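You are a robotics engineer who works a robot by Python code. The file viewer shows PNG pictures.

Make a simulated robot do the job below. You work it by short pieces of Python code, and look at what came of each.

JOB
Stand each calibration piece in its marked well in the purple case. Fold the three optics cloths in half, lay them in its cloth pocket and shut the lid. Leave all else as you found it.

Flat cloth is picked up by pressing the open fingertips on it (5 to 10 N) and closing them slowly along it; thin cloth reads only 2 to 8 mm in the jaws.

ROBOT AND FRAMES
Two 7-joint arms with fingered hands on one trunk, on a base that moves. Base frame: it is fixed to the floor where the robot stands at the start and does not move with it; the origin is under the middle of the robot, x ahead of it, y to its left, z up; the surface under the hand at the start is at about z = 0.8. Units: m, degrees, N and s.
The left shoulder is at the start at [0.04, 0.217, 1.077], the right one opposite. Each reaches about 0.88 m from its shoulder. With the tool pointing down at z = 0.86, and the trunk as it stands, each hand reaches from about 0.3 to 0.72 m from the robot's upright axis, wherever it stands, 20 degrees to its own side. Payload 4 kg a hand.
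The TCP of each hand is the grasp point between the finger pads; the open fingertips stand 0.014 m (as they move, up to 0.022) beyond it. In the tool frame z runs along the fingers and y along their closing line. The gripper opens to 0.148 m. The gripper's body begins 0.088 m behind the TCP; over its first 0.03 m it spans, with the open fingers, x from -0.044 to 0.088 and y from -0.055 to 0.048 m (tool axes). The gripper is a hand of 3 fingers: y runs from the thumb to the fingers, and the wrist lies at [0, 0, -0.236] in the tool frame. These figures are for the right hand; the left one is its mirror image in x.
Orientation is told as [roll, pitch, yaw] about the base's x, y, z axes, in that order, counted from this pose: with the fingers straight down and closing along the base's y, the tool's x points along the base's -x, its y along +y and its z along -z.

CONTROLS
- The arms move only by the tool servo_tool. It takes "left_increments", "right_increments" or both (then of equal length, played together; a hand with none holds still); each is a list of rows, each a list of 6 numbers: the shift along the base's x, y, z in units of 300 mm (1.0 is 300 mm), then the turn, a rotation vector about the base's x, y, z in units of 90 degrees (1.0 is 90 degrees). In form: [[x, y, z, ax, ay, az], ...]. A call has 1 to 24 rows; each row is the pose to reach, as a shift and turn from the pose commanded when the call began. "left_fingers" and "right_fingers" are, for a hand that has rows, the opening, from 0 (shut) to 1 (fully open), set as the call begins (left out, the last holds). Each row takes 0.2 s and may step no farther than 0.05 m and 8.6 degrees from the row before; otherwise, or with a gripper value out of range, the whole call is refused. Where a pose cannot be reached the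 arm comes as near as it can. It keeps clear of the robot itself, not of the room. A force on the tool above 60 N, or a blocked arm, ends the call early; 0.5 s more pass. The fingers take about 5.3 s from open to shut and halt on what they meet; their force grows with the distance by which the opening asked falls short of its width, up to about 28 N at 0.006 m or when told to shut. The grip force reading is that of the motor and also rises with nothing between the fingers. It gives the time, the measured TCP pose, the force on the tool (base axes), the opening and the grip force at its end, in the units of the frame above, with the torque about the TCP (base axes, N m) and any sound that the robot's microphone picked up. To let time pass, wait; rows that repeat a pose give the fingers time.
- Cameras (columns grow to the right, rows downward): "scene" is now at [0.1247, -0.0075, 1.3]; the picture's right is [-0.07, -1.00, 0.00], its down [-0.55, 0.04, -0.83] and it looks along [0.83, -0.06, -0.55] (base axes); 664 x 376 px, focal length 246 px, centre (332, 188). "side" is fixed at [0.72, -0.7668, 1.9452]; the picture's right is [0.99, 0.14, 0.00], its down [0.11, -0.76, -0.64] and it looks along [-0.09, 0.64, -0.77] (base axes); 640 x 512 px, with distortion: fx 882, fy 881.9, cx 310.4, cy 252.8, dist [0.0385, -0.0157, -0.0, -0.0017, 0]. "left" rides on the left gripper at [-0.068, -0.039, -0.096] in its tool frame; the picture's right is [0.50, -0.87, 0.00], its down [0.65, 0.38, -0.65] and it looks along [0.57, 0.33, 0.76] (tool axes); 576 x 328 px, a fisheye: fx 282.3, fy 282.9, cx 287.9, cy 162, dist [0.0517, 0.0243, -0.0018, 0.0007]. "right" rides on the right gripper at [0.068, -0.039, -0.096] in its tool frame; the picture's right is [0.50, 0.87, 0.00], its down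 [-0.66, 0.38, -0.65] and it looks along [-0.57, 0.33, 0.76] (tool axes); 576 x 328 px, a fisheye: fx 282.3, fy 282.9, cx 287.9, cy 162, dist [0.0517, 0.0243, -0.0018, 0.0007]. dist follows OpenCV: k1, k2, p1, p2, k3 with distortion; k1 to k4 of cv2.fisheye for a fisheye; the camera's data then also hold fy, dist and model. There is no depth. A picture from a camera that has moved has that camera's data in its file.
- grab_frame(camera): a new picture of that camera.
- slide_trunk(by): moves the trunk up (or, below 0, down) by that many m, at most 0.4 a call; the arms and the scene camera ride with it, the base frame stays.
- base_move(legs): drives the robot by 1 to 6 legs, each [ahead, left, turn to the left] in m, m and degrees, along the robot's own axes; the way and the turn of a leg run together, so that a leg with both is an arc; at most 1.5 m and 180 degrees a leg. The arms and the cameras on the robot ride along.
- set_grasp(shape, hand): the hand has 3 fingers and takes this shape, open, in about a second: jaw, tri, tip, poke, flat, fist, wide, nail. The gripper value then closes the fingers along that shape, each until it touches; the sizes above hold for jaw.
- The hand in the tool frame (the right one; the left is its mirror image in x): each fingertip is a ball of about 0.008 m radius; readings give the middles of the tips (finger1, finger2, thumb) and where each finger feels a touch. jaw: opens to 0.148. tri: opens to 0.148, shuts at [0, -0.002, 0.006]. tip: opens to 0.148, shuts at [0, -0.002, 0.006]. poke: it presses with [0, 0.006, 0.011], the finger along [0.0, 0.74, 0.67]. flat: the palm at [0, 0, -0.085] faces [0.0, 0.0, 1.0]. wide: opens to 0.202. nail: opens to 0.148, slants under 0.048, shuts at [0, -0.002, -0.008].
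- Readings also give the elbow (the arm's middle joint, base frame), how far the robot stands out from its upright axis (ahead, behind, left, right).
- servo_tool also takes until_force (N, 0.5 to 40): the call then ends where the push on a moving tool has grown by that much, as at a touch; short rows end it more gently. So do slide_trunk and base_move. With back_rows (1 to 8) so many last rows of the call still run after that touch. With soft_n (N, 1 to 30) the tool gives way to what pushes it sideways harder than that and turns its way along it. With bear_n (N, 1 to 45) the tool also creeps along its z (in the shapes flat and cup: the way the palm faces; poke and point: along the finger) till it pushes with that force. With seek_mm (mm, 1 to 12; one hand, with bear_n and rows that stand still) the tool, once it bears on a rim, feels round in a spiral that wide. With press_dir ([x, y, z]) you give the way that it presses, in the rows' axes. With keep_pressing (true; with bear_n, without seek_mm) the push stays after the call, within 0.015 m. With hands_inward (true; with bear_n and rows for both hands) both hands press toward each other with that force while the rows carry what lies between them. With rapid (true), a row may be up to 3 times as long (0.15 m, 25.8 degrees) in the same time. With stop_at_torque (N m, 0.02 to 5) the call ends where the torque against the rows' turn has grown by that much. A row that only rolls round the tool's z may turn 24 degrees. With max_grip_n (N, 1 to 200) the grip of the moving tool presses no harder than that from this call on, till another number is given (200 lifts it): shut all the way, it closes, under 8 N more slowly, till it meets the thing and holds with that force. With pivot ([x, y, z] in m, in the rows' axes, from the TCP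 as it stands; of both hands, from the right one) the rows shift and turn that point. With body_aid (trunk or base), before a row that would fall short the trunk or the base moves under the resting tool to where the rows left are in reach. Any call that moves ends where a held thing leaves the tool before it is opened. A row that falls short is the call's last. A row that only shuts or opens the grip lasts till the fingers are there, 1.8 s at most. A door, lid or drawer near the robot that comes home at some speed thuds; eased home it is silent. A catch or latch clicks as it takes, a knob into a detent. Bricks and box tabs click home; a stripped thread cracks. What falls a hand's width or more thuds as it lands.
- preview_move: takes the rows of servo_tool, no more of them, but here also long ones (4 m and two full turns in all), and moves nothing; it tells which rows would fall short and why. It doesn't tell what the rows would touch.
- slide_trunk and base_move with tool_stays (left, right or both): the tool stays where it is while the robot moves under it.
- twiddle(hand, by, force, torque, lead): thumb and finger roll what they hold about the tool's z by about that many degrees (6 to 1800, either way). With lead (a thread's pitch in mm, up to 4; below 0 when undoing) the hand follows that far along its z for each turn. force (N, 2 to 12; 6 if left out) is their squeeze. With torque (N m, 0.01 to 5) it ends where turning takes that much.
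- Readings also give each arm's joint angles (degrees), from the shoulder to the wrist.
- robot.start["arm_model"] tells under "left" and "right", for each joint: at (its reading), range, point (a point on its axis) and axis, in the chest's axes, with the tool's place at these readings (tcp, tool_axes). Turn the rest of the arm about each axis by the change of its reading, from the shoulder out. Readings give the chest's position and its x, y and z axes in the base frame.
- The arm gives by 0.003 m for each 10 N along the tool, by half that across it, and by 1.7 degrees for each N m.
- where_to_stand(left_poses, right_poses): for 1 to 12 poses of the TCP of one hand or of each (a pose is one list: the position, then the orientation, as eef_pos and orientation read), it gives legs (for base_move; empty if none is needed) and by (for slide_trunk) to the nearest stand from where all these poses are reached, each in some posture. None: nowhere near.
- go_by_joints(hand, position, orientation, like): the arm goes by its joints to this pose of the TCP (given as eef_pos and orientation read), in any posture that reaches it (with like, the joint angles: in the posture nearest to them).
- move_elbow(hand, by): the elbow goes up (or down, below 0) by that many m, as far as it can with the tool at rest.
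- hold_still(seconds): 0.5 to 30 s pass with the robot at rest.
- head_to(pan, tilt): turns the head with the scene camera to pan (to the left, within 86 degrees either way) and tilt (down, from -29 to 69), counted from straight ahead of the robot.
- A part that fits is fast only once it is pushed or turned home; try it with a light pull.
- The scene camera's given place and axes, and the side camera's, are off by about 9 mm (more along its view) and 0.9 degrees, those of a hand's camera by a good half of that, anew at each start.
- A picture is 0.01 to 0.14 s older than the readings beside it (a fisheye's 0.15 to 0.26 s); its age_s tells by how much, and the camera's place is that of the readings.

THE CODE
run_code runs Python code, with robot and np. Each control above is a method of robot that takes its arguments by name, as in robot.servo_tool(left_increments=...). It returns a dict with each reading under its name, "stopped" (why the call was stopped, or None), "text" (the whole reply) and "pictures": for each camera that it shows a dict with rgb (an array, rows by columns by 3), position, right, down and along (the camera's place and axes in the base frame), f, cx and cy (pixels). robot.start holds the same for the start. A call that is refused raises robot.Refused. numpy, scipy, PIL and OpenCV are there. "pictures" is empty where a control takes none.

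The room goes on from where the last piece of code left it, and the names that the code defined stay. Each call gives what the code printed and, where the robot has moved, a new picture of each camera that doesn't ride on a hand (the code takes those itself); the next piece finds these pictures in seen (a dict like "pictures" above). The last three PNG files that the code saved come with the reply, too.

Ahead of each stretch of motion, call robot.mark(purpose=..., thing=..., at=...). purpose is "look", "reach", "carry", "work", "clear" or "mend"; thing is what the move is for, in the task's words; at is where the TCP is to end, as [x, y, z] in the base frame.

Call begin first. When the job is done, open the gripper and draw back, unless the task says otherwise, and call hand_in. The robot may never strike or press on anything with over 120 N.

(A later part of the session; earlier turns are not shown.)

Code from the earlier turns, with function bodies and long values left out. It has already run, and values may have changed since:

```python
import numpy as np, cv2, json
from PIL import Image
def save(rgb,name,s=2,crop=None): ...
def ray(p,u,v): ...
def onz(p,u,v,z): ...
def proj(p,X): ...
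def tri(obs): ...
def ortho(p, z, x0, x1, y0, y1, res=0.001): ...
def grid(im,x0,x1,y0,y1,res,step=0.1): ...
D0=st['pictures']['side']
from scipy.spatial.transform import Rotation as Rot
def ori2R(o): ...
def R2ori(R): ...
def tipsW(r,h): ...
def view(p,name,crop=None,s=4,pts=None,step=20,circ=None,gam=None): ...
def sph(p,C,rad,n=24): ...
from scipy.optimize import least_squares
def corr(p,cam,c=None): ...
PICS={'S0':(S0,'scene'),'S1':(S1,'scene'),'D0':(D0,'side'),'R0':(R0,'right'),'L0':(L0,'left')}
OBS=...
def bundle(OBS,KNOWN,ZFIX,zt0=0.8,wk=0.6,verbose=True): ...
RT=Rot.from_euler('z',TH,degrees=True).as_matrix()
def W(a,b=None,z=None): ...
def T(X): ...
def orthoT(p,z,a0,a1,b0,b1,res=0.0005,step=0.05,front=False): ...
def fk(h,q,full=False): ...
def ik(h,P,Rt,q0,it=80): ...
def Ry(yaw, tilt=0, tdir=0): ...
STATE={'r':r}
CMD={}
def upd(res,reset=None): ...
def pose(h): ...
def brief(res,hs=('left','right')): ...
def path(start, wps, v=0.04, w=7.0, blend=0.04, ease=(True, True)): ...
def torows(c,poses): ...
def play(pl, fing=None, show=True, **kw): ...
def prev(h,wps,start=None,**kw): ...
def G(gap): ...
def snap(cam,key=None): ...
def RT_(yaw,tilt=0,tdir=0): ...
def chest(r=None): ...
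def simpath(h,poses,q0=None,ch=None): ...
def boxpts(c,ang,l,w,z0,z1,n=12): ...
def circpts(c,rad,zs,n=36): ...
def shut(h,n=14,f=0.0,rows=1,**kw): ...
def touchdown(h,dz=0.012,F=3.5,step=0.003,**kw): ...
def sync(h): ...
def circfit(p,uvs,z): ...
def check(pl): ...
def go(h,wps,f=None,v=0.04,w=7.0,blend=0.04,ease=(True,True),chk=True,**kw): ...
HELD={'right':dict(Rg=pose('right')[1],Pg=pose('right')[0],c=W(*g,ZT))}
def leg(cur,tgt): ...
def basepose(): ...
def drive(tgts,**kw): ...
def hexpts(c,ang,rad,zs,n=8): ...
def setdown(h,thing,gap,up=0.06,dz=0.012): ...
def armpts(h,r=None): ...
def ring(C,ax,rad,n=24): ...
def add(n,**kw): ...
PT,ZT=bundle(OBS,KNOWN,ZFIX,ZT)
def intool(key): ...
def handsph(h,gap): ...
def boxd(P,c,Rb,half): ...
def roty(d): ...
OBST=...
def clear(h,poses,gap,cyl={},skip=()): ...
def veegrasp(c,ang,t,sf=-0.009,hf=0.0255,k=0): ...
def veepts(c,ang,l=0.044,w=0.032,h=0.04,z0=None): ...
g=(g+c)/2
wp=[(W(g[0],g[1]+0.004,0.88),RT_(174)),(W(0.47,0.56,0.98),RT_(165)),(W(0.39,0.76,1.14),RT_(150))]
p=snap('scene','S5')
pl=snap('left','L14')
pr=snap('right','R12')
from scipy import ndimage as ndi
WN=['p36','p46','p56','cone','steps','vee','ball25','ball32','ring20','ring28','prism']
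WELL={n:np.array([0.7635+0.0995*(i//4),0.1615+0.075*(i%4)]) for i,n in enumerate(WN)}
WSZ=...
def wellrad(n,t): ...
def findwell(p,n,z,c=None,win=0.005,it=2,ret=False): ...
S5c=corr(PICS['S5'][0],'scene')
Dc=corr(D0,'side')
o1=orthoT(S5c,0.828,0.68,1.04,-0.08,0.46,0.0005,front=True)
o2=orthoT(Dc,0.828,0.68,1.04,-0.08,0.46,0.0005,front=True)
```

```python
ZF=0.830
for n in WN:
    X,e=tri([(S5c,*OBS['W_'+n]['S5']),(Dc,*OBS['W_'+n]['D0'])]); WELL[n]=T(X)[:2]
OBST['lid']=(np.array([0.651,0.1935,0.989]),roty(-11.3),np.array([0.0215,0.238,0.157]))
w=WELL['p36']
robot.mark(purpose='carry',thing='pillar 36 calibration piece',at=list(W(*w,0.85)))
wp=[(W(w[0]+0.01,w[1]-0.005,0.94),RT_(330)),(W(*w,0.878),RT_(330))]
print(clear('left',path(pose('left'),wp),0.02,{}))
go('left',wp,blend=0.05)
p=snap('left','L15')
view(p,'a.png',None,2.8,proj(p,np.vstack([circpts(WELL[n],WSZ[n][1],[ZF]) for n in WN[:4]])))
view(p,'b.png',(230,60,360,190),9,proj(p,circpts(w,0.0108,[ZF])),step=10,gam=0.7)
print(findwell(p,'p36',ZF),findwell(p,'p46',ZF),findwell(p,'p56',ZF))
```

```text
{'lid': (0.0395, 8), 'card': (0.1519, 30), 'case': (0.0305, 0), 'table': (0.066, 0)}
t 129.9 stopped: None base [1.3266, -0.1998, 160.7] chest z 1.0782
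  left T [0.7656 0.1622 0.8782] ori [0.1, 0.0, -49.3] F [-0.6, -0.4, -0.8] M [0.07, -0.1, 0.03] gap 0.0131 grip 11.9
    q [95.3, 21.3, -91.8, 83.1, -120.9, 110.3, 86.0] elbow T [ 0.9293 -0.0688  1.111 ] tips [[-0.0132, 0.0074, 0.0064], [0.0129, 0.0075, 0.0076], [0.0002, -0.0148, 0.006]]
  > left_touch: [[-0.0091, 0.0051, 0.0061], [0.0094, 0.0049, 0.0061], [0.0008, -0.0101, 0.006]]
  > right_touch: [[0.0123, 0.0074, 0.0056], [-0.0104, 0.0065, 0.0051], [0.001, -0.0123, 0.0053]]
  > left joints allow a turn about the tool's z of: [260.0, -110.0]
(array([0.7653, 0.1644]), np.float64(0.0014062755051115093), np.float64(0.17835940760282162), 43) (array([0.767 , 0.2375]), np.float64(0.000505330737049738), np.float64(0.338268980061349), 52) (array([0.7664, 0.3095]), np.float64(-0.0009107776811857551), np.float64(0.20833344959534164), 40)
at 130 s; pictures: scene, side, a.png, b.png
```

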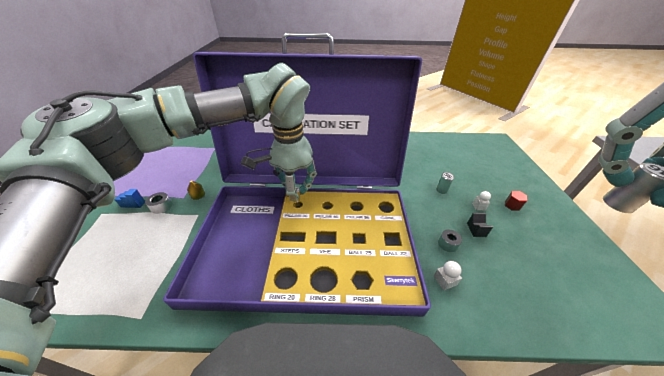

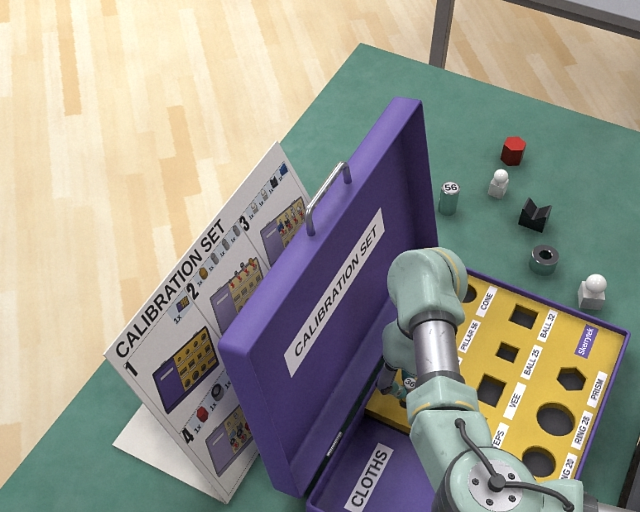

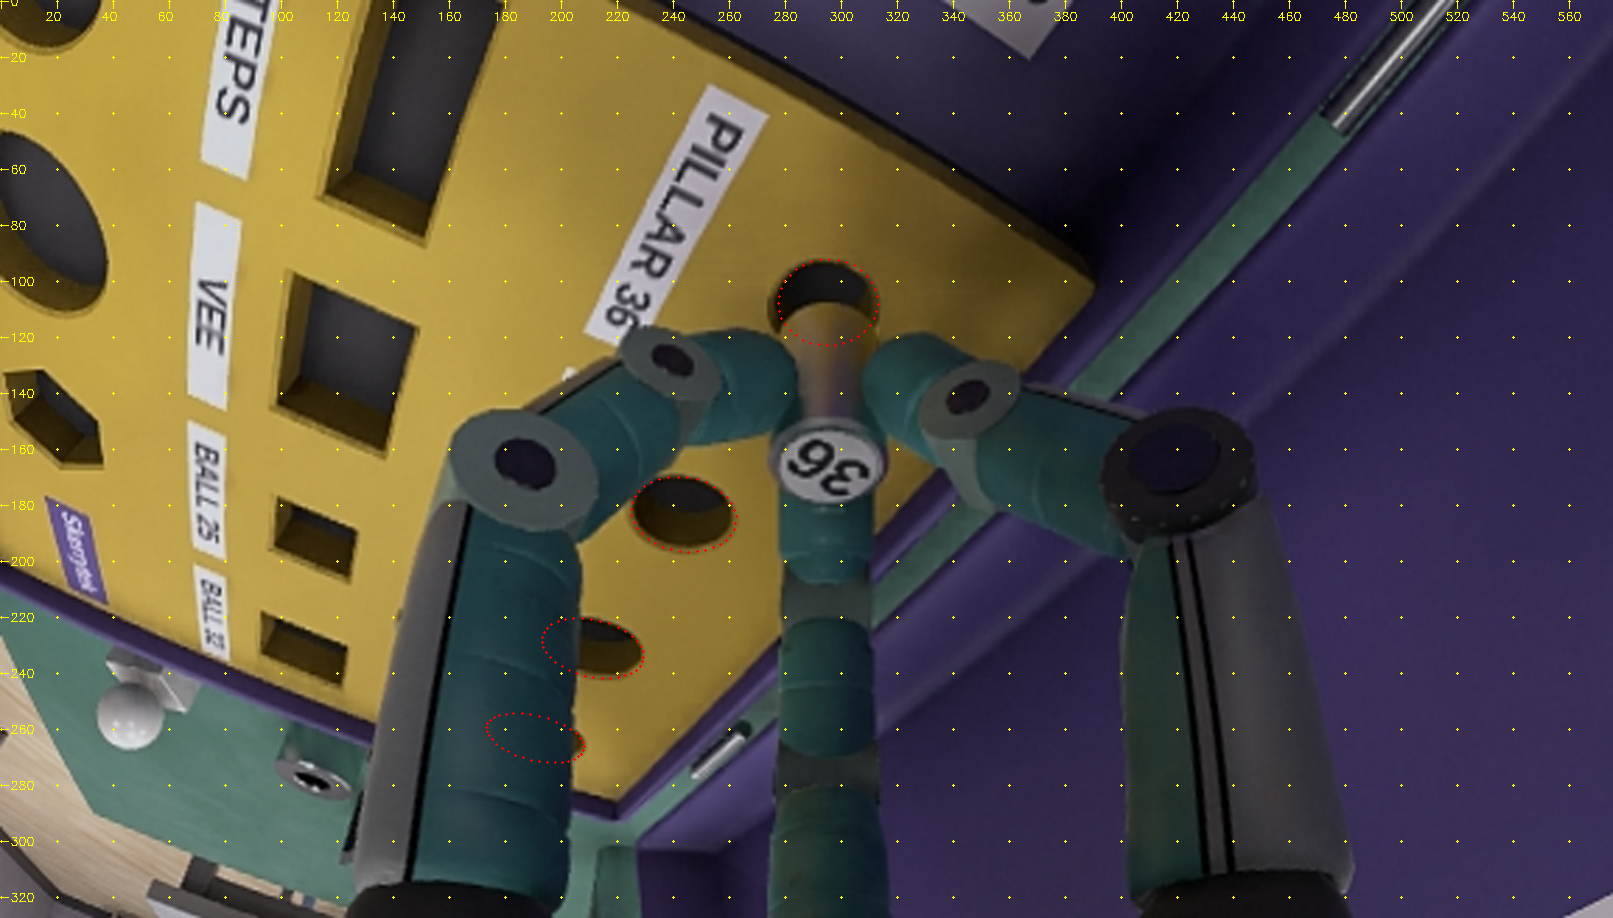

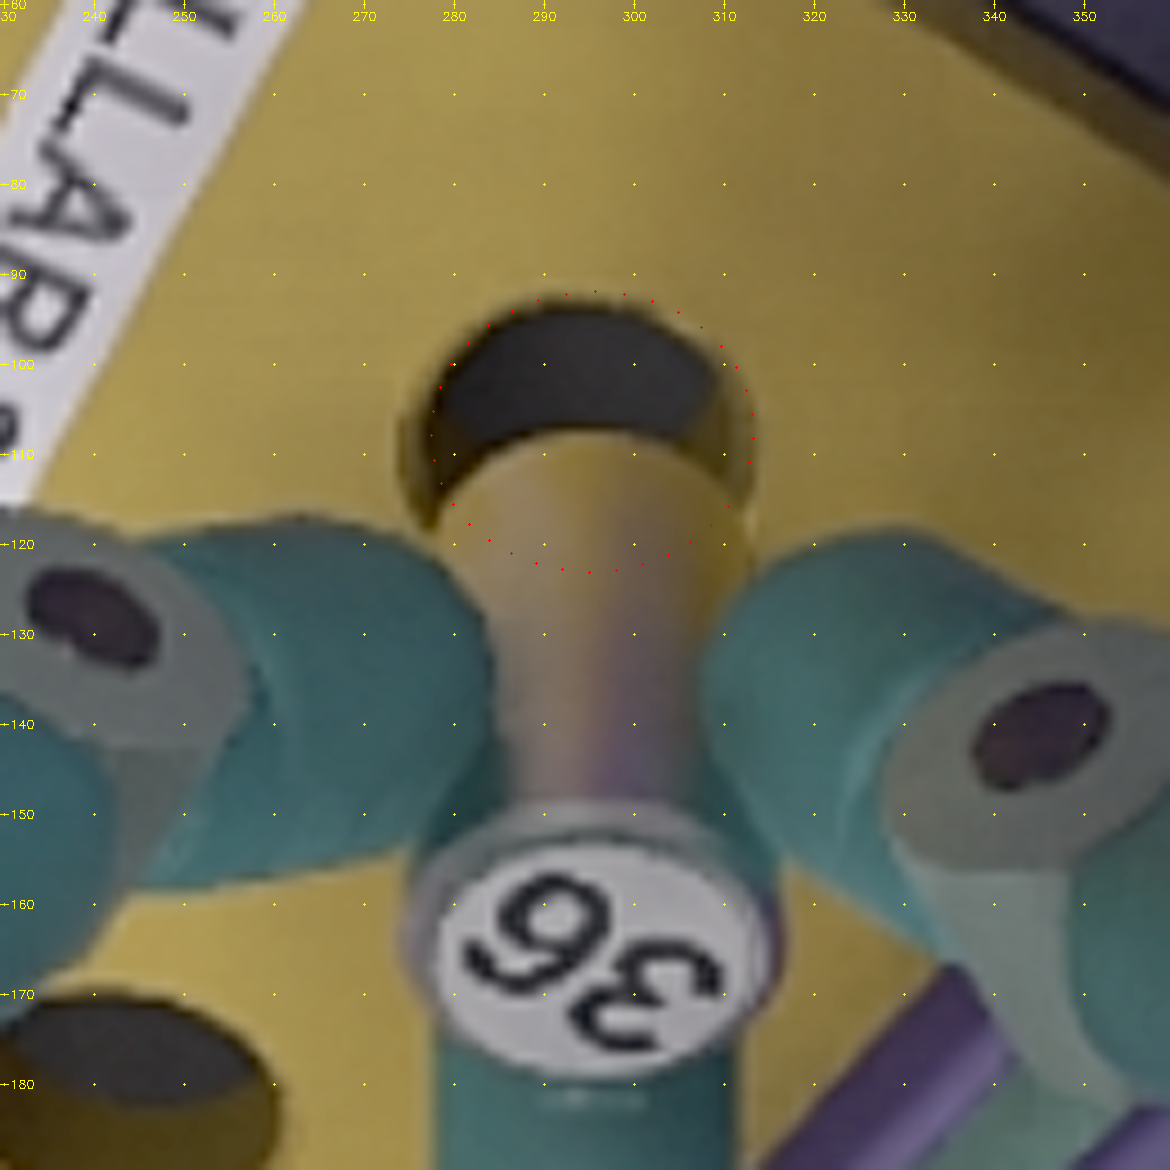

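```python
def fitc(p,groups,c0):
    # groups: (uvs, z, radius); common centre, in table axes
    Q=[(np.array([T(onz(p,u,v,z))[:2] for u,v in uvs]),rad) for uvs,z,rad in groups]
    s=least_squares(lambda x:np.concatenate([np.linalg.norm(P-x,axis=1)-rad for P,rad in Q])*1000,c0,x_scale=0.001)
    return s.x,np.round(s.fun,2)
P=T(pose('left')[0]); hb=HELD['left']['Pg'][2]-ZT; print('foot below TCP',hb)
cw=fitc(p,[([(294,92.7),(283,96.7),(278,105),(305,96),(309.5,101.5)],ZF-0.0015,0.011),([(273.7,109),(313.9,109)],ZF,0.0125)],w); print('well',cw)
cb=fitc(p,[([(295.5,107.2),(285,110),(278.6,118.5),(306,110),(312.5,118)],P[2]-hb,0.010)],w); print('foot',cb)
ct=fitc(p,[([(295.5,148.7),(273.8,163),(316.8,164),(281,152.5),(310,153)],P[2]-hb+0.035,0.010)],w); print('top',ct,'tcp',P)
```

```text
foot below TCP 0.032586464947573335
well (array([0.7651, 0.1641]), array([ 0.34, -0.02, -0.73,  0.15, -0.34, -0.05, -0.55]))
foot (array([0.7654, 0.1628]), array([ 0.02,  0.1 , -0.19, -0.01, -0.12]))
top (array([0.7656, 0.164 ]), array([-0.05, -0.03,  0.05,  0.1 , -0.03])) tcp [0.7656 0.1622 0.8782]
at 130 s; pictures: none, as the robot has not moved
```

```python
def insert(h,d,hb,dyaw=0,F=4,depth=0.019,Rn=None):
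    sync(h); P,R=CMD[h]; R2=Rot.from_euler('z',dyaw,degrees=True).as_matrix()@R if Rn is None else Rn
    P1=P+W(d[0],d[1],0); z1=ZF+hb+0.005; z2=ZF+hb-depth
    rows=path((P,R),[(np.r_[P1[:2],max(z1,P[2]-0.012)],R2)],v=0.005,w=3,ease=(False,False))
    z=rows[-1][0][2]
    while z>z2+1e-6:
        z=max(z2,z-(0.004 if z>ZF+hb-0.008 else 0.0025)); rows.append((np.r_[P1[:2],z],R2))
    res=play({h:rows},until_force=F)
    print('foot below foam top: %.4f'%(ZF+hb-pose(h)[0][2])); return res
insert('left',cw[0]-cb[0],hb)
p=snap('left','L16'); view(p,'b.png',(230,60,360,190),8,step=10,gam=0.7)
```

```text
t 132.7 stopped: None base [1.3266, -0.1998, 160.7] chest z 1.0782
  left T [0.7651 0.1637 0.8446] ori [0.1, 0.0, -49.3] F [-0.6, -0.4, 2.1] M [0.16, -0.01, 0.04] gap 0.0134 grip 12.4
    q [91.8, 21.2, -92.2, 83.2, -122.5, 107.3, 87.7] elbow T [ 0.927  -0.0685  1.089 ] tips [[-0.0132, 0.0074, 0.0064], [0.0134, 0.0078, 0.0057], [0.0002, -0.0148, 0.006]]
  > left_touch: [[-0.0092, 0.0039, 0.0079], [0.0093, 0.0049, 0.0071], [-0.0004, -0.0095, 0.0059]]
  > right_touch: [[0.0121, 0.0068, 0.0056], [-0.0096, 0.0071, 0.0054], [0.0001, -0.0133, 0.005]]
  > left joints allow a turn about the tool's z of: [260.0, -110.0]
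foot below foam top: 0.0180
at 133 s; pictures: scene, side, b.png
```

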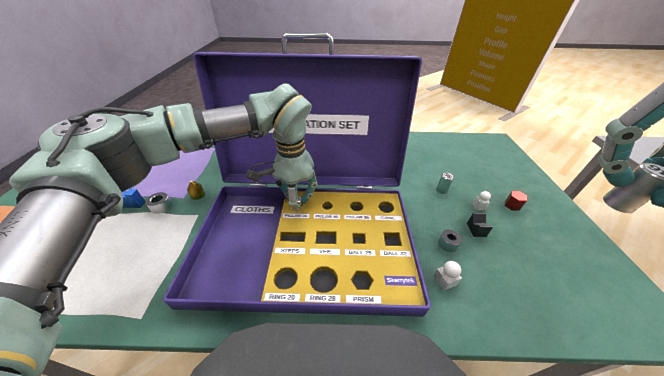

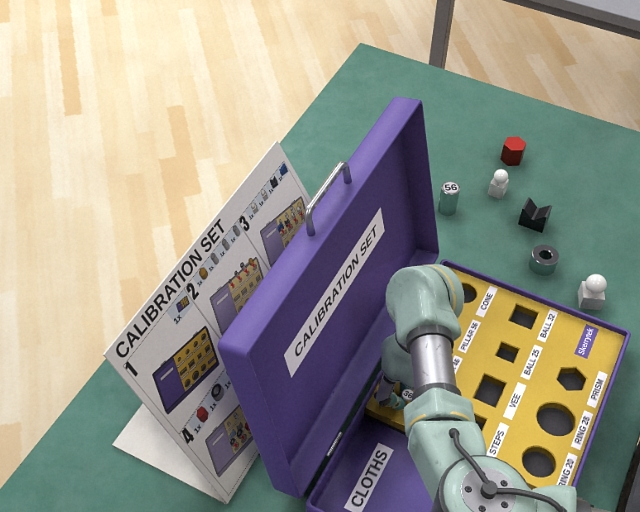

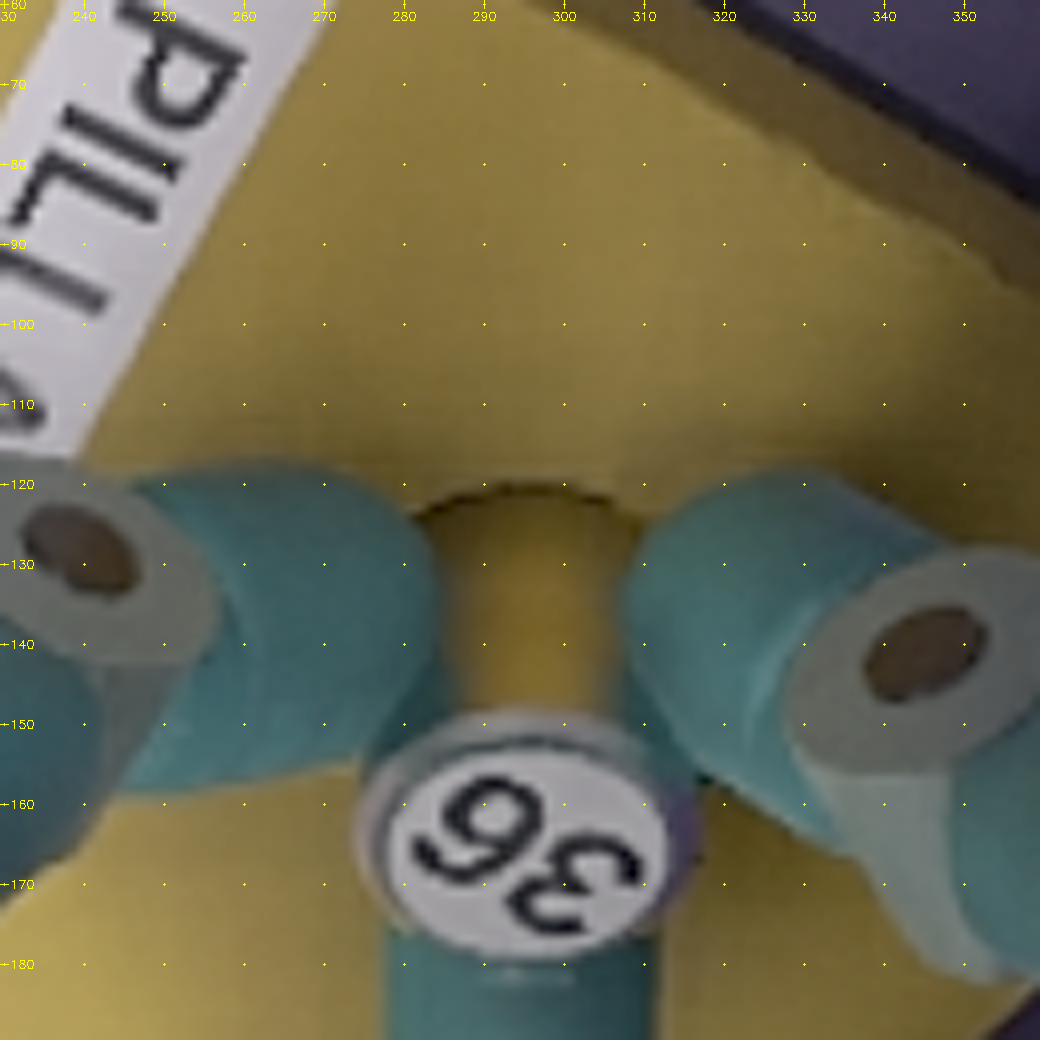

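```python
pq=corr(PICS['L15'][0],'left')
view(pq,'a.png',(80,30,190,180),8,step=10,gam=0.6)
for top,fl in [((151.3,87.5),(153,72.5)),((137.6,163.8),(141,148)),((95.5,146),(103,131))]:
    A=T(onz(pq,*top,ZF)); print(A,[(d,np.round((T(onz(pq,*fl,ZF-d))-A)[:2]*1000,1)) for d in (0.012,0.016,0.018,0.02,0.024)])
```

```text
[0.8496 0.192  0.83  ] [(0.012, array([ 4.8, -2.9])), (0.016, array([ 5.9, -0.4])), (0.018, array([6.4, 0.8])), (0.02, array([6.9, 2. ])), (0.024, array([8. , 4.5]))]
[0.8454 0.2609 0.83  ] [(0.012, array([ 3., -5.])), (0.016, array([ 3.9, -0.9])), (0.018, array([4.4, 1.2])), (0.02, array([4.8, 3.3])), (0.024, array([5.7, 7.4]))]
[0.8815 0.2615 0.83  ] [(0.012, array([ 0.4, -5.9])), (0.016, array([ 2.2, -1.8])), (0.018, array([3. , 0.3])), (0.02, array([3.9, 2.3])), (0.024, array([5.6, 6.4]))]
at 133 s; pictures: a.png
```

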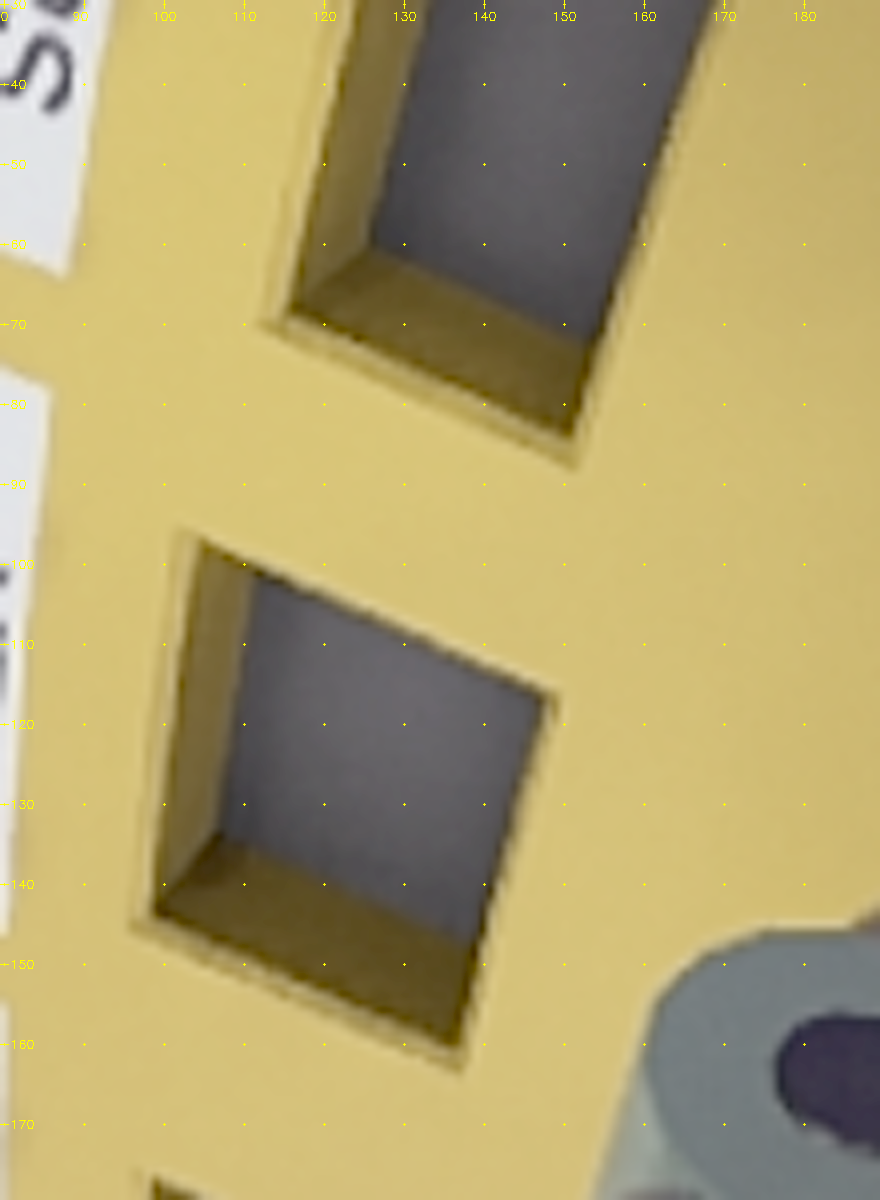

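```python
X,e=tri([(corr(PICS['L14'][0],'left'),490,57),(S5c,192.3,180.8),(corr(PICS['R7'][0],'right'),361,287),(corr(PICS['R4'][0],'right'),547.5,241.5)]); print('cone tip',T(X),e)
gc=T(X)[:2]
p7=corr(PICS['R7'][0],'right')
print([np.round(proj(p7,circpts(gc,0.019,[ZT+h],72))[:,0].max(),1) for h in (0,0.02,0.025,0.03)])
view(p7,'c.png',(300,180,410,300),8,proj(p7,circpts(gc,0.019,[ZT,ZT+0.03])),step=10,gam=0.7)
robot.mark(purpose='clear',thing='pillar 36 calibration piece',at=list(pose('left')[0]+[0,0,0.05]))
sync('left'); P,R=CMD['left']
play({'left':[(P+[0,0,0.001],R)]},{'left':G(0.034)},show=False)
def go2(wl,wr,f={},v=0.04,w=7.0,blend=0.04,dl=0,dr=0,**kw):
    pl={}
    for h,wp,dd in(('left',wl,dl),('right',wr,dr)):
        sync(h); pl[h]=[CMD[h]]*dd+path(CMD[h],wp,v,w,blend)
    n=max(map(len,pl.values())); md=min(np.linalg.norm(pl['left'][min(i,len(pl['left'])-1)][0]-pl['right'][min(i,len(pl['right'])-1)][0]) for i in range(n))
    print('rows',n,'least hand distance %.3f'%md); check(pl)
    return play(pl,f,**kw)
w=WELL['p46']; hbR=HELD['right']['Pg'][2]-ZT; RR=Rot.from_euler('z',180,degrees=True).as_matrix()@HELD['right']['Rg']
wl=[(P+[0,0,0.06],R),(W(0.79,-0.04,0.915),RT_(350)),(W(*gc,0.89),RT_(0))]
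wr=[(W(w[0]+0.02,w[1]+0.02,0.95),RR),(W(*w,ZF+hbR+0.015),RR)]
CY={'ring28':(0.754,-0.204,0.026,0.83),'p36':(*WELL['p36'],0.01,0.85)}
print(clear('left',path(pose('left'),wl,blend=0.03)[1:],0.058,CY),clear('right',path(pose('right'),wr),0.026,CY))
robot.mark(purpose='carry',thing='pillar 46 calibration piece',at=list(W(*w,ZF+hbR-0.016)))
go2(wl,wr,{'left':G(0.058)},blend=0.03)
p=snap('right','R13'); view(p,'b.png',(215,40,350,190),8,proj(p,circpts(w,0.014,[ZF])),step=10,gam=0.7)
pl=snap('left','L17'); view(pl,'a.png',None,2.8,proj(pl,np.vstack([circpts(gc,0.019,[ZT,ZT+0.03]),X])),gam=0.7)
```

```text
cone tip [ 0.7079 -0.1261  0.8506] [np.float64(0.0006906406096542379), np.float64(0.00018977318213873708), np.float64(0.00040836340576528397), np.float64(0.0006261277749289746)]
[np.float64(374.4), np.float64(380.9), np.float64(382.6), np.float64(384.3)]
{'lid': (0.0113, 8), 'card': (0.0878, 4), 'case': (0.0473, 26), 'table': (0.078, 0), 'ring28': (0.0562, 26), 'p36': (0.0369, 0)} {'lid': (0.0241, 34), 'card': (0.1432, 30), 'case': (0.036, 0), 'table': (0.0715, 0), 'ring28': (0.3644, 21), 'p36': (0.0411, 16)}
rows 14 least hand distance 0.368
t 137.9 stopped: None base [1.3266, -0.1998, 160.7] chest z 1.0782
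  left T [ 0.7078 -0.1259  0.8903] ori [-0.1, 0.0, -19.7] F [-0.2, -0.2, 0.3] M [0.03, -0.04, 0.03] gap 0.057 grip 0.1
    q [98.5, 41.1, -97.2, 59.8, -120.3, 111.7, 71.5] elbow T [ 0.9873 -0.1819  1.119 ] tips [[-0.0322, 0.0185, 0.0063], [0.0322, 0.0192, 0.0061], [0.0001, -0.0365, 0.0058]]
  right T [0.7662 0.2369 0.8843] ori [-1.9, -2.2, -139.6] F [-0.2, -0.4, -1.6] M [0.05, -0.04, 0.01] gap 0.0205 grip 12.0
    q [102.6, 7.3, -102.7, 76.6, -106.7, 96.2, 68.5] elbow T [0.9174 0.4861 1.153 ] tips [[0.0163, 0.0086, 0.006], [-0.0152, 0.0094, 0.0056], [-0.0003, -0.0173, 0.0062]]
  > right_touch: [[0.0125, 0.0065, 0.0057], [-0.0102, 0.0076, 0.006], [0.0011, -0.0125, 0.0048]]
  > left joints allow a turn about the tool's z of: [240.0, -120.0]
  > right joints allow a turn about the tool's z of: [110.0, -240.0]
at 138 s; pictures: scene, side, c.png, b.png, a.png
```

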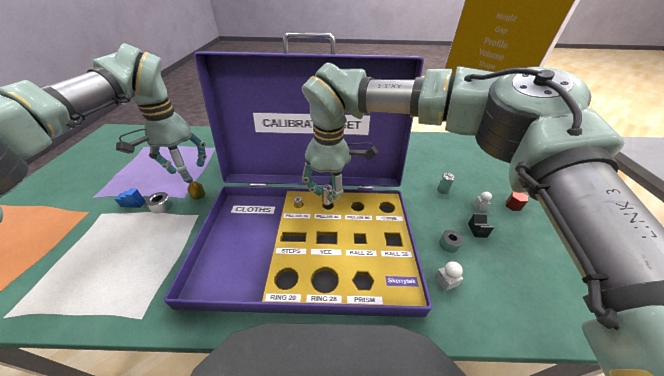

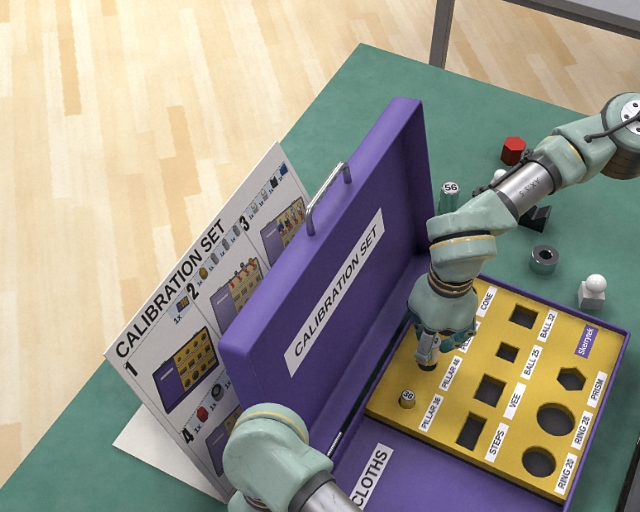

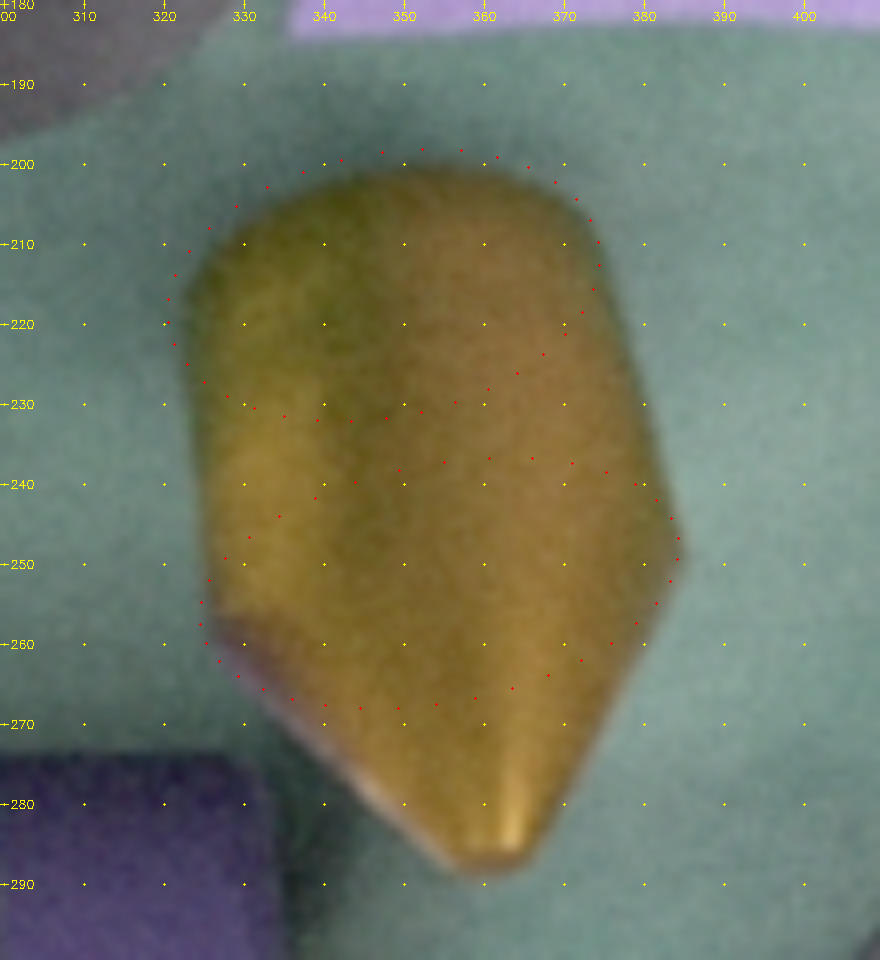

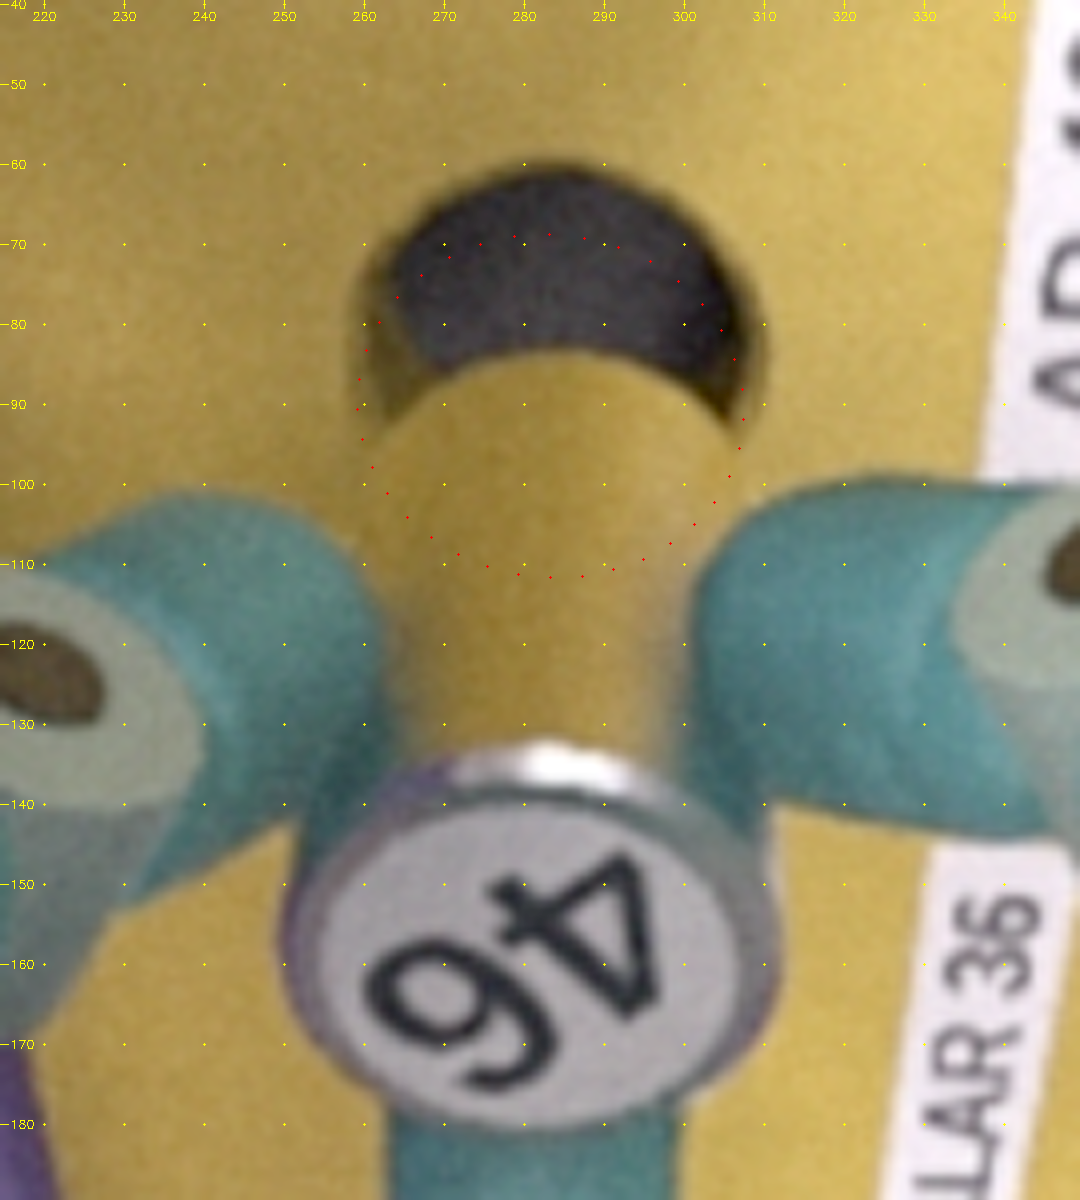

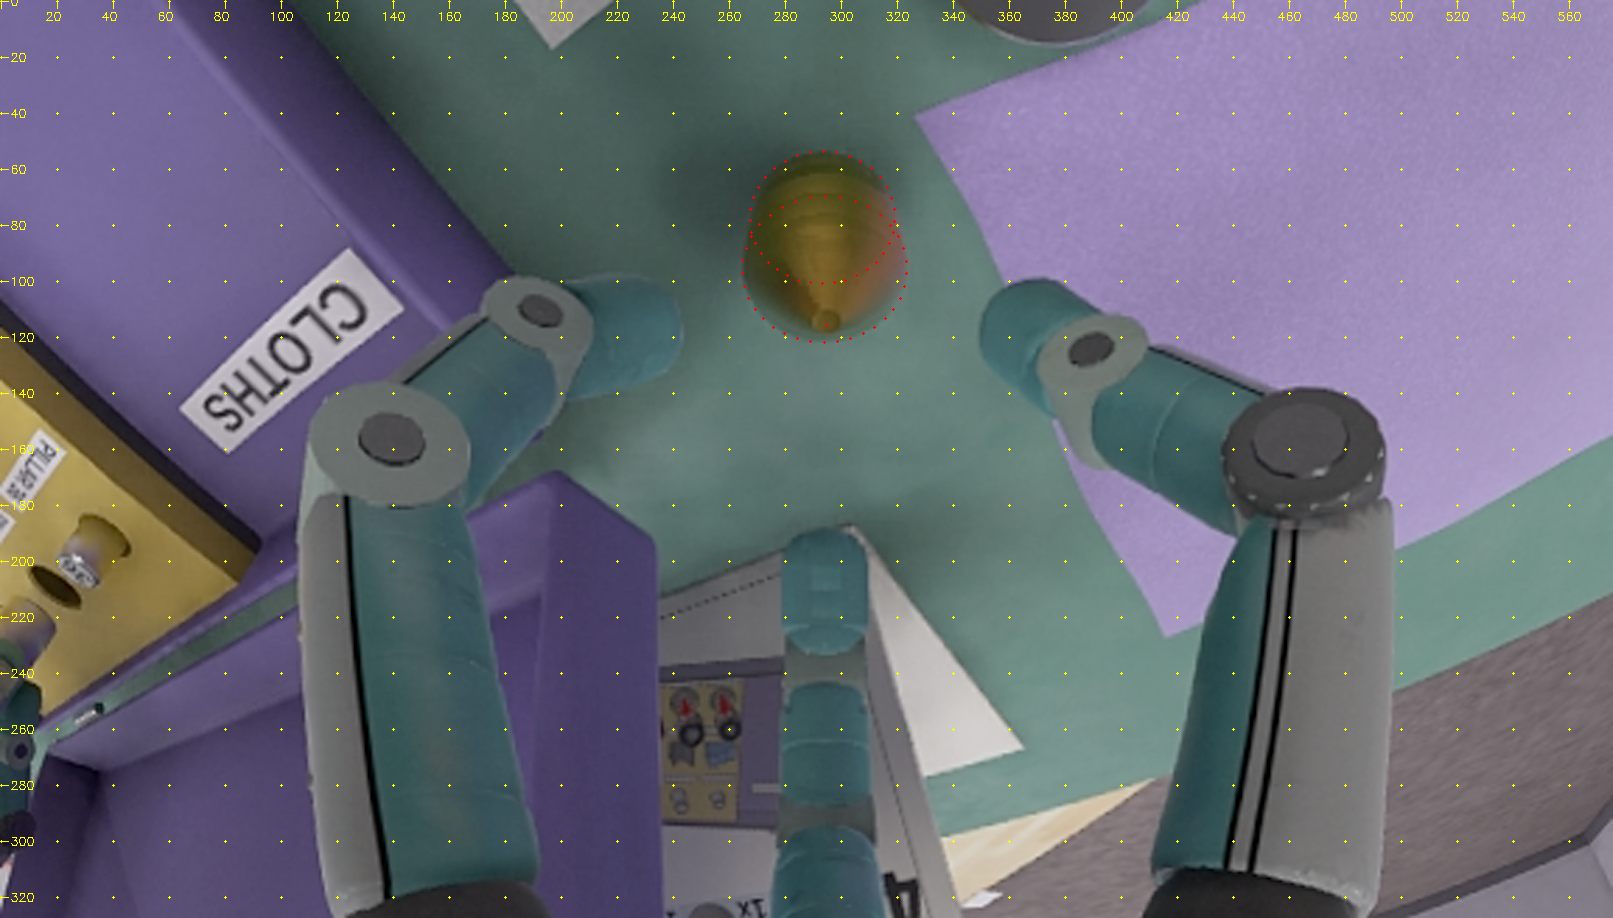

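```python
p=snap('right','R13'); ps=snap('scene','S6'); pd=snap('side','D2')
for n in ['steps','ball25','ring20','prism','cone']:
    print(n,WELL[n],findwell(ps,n,ZF)[0],findwell(pd,n,ZF)[0] if findwell(pd,n,ZF) else None)
def wellpts(n,z=None,add=0): 
    t=np.linspace(0,2*np.pi,48,endpoint=False); r_=wellrad(n,t)+add
    return np.array([W(WELL[n][0]+r*np.cos(a),WELL[n][1]+r*np.sin(a),ZF if z is None else z) for r,a in zip(r_,t)])
view(p,'a.png',None,2.8,proj(p,np.vstack([wellpts(n) for n in WN])))
view(ps,'b.png',(280,160,380,230),12,proj(ps,np.vstack([wellpts(n) for n in WN]+[tipsW(STATE['r'],'right')])),step=10)
view(pd,'c.png',(390,310,470,420),10,proj(pd,np.vstack([wellpts(n) for n in WN]+[tipsW(STATE['r'],'right')])),step=10)
print(p['age_s'],STATE['r']['right_eef_pos'],PICS['R13'][0]['position'],pose('right')[0]+pose('right')[1]@np.array([0.068,-0.039,-0.096]))
```

```text
steps [0.8643 0.1622] [0.8647 0.1622] [0.8647 0.1622]
ball25 [0.8649 0.3116] [0.8642 0.3119] [0.8649 0.312 ]
ring20 [0.9633 0.162 ] [0.9635 0.1618] [0.9634 0.162 ]
prism [0.9638 0.3111] [0.9635 0.3111] [0.9638 0.3116]
cone [0.766  0.3861] [0.7667 0.3855] [0.7647 0.3808]
0.163 [0.8013, -0.0324, 0.8843] [0.8328 0.0414 0.9791] [0.8327 0.0413 0.9789]
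at 138 s; pictures: a.png, b.png, c.png
```

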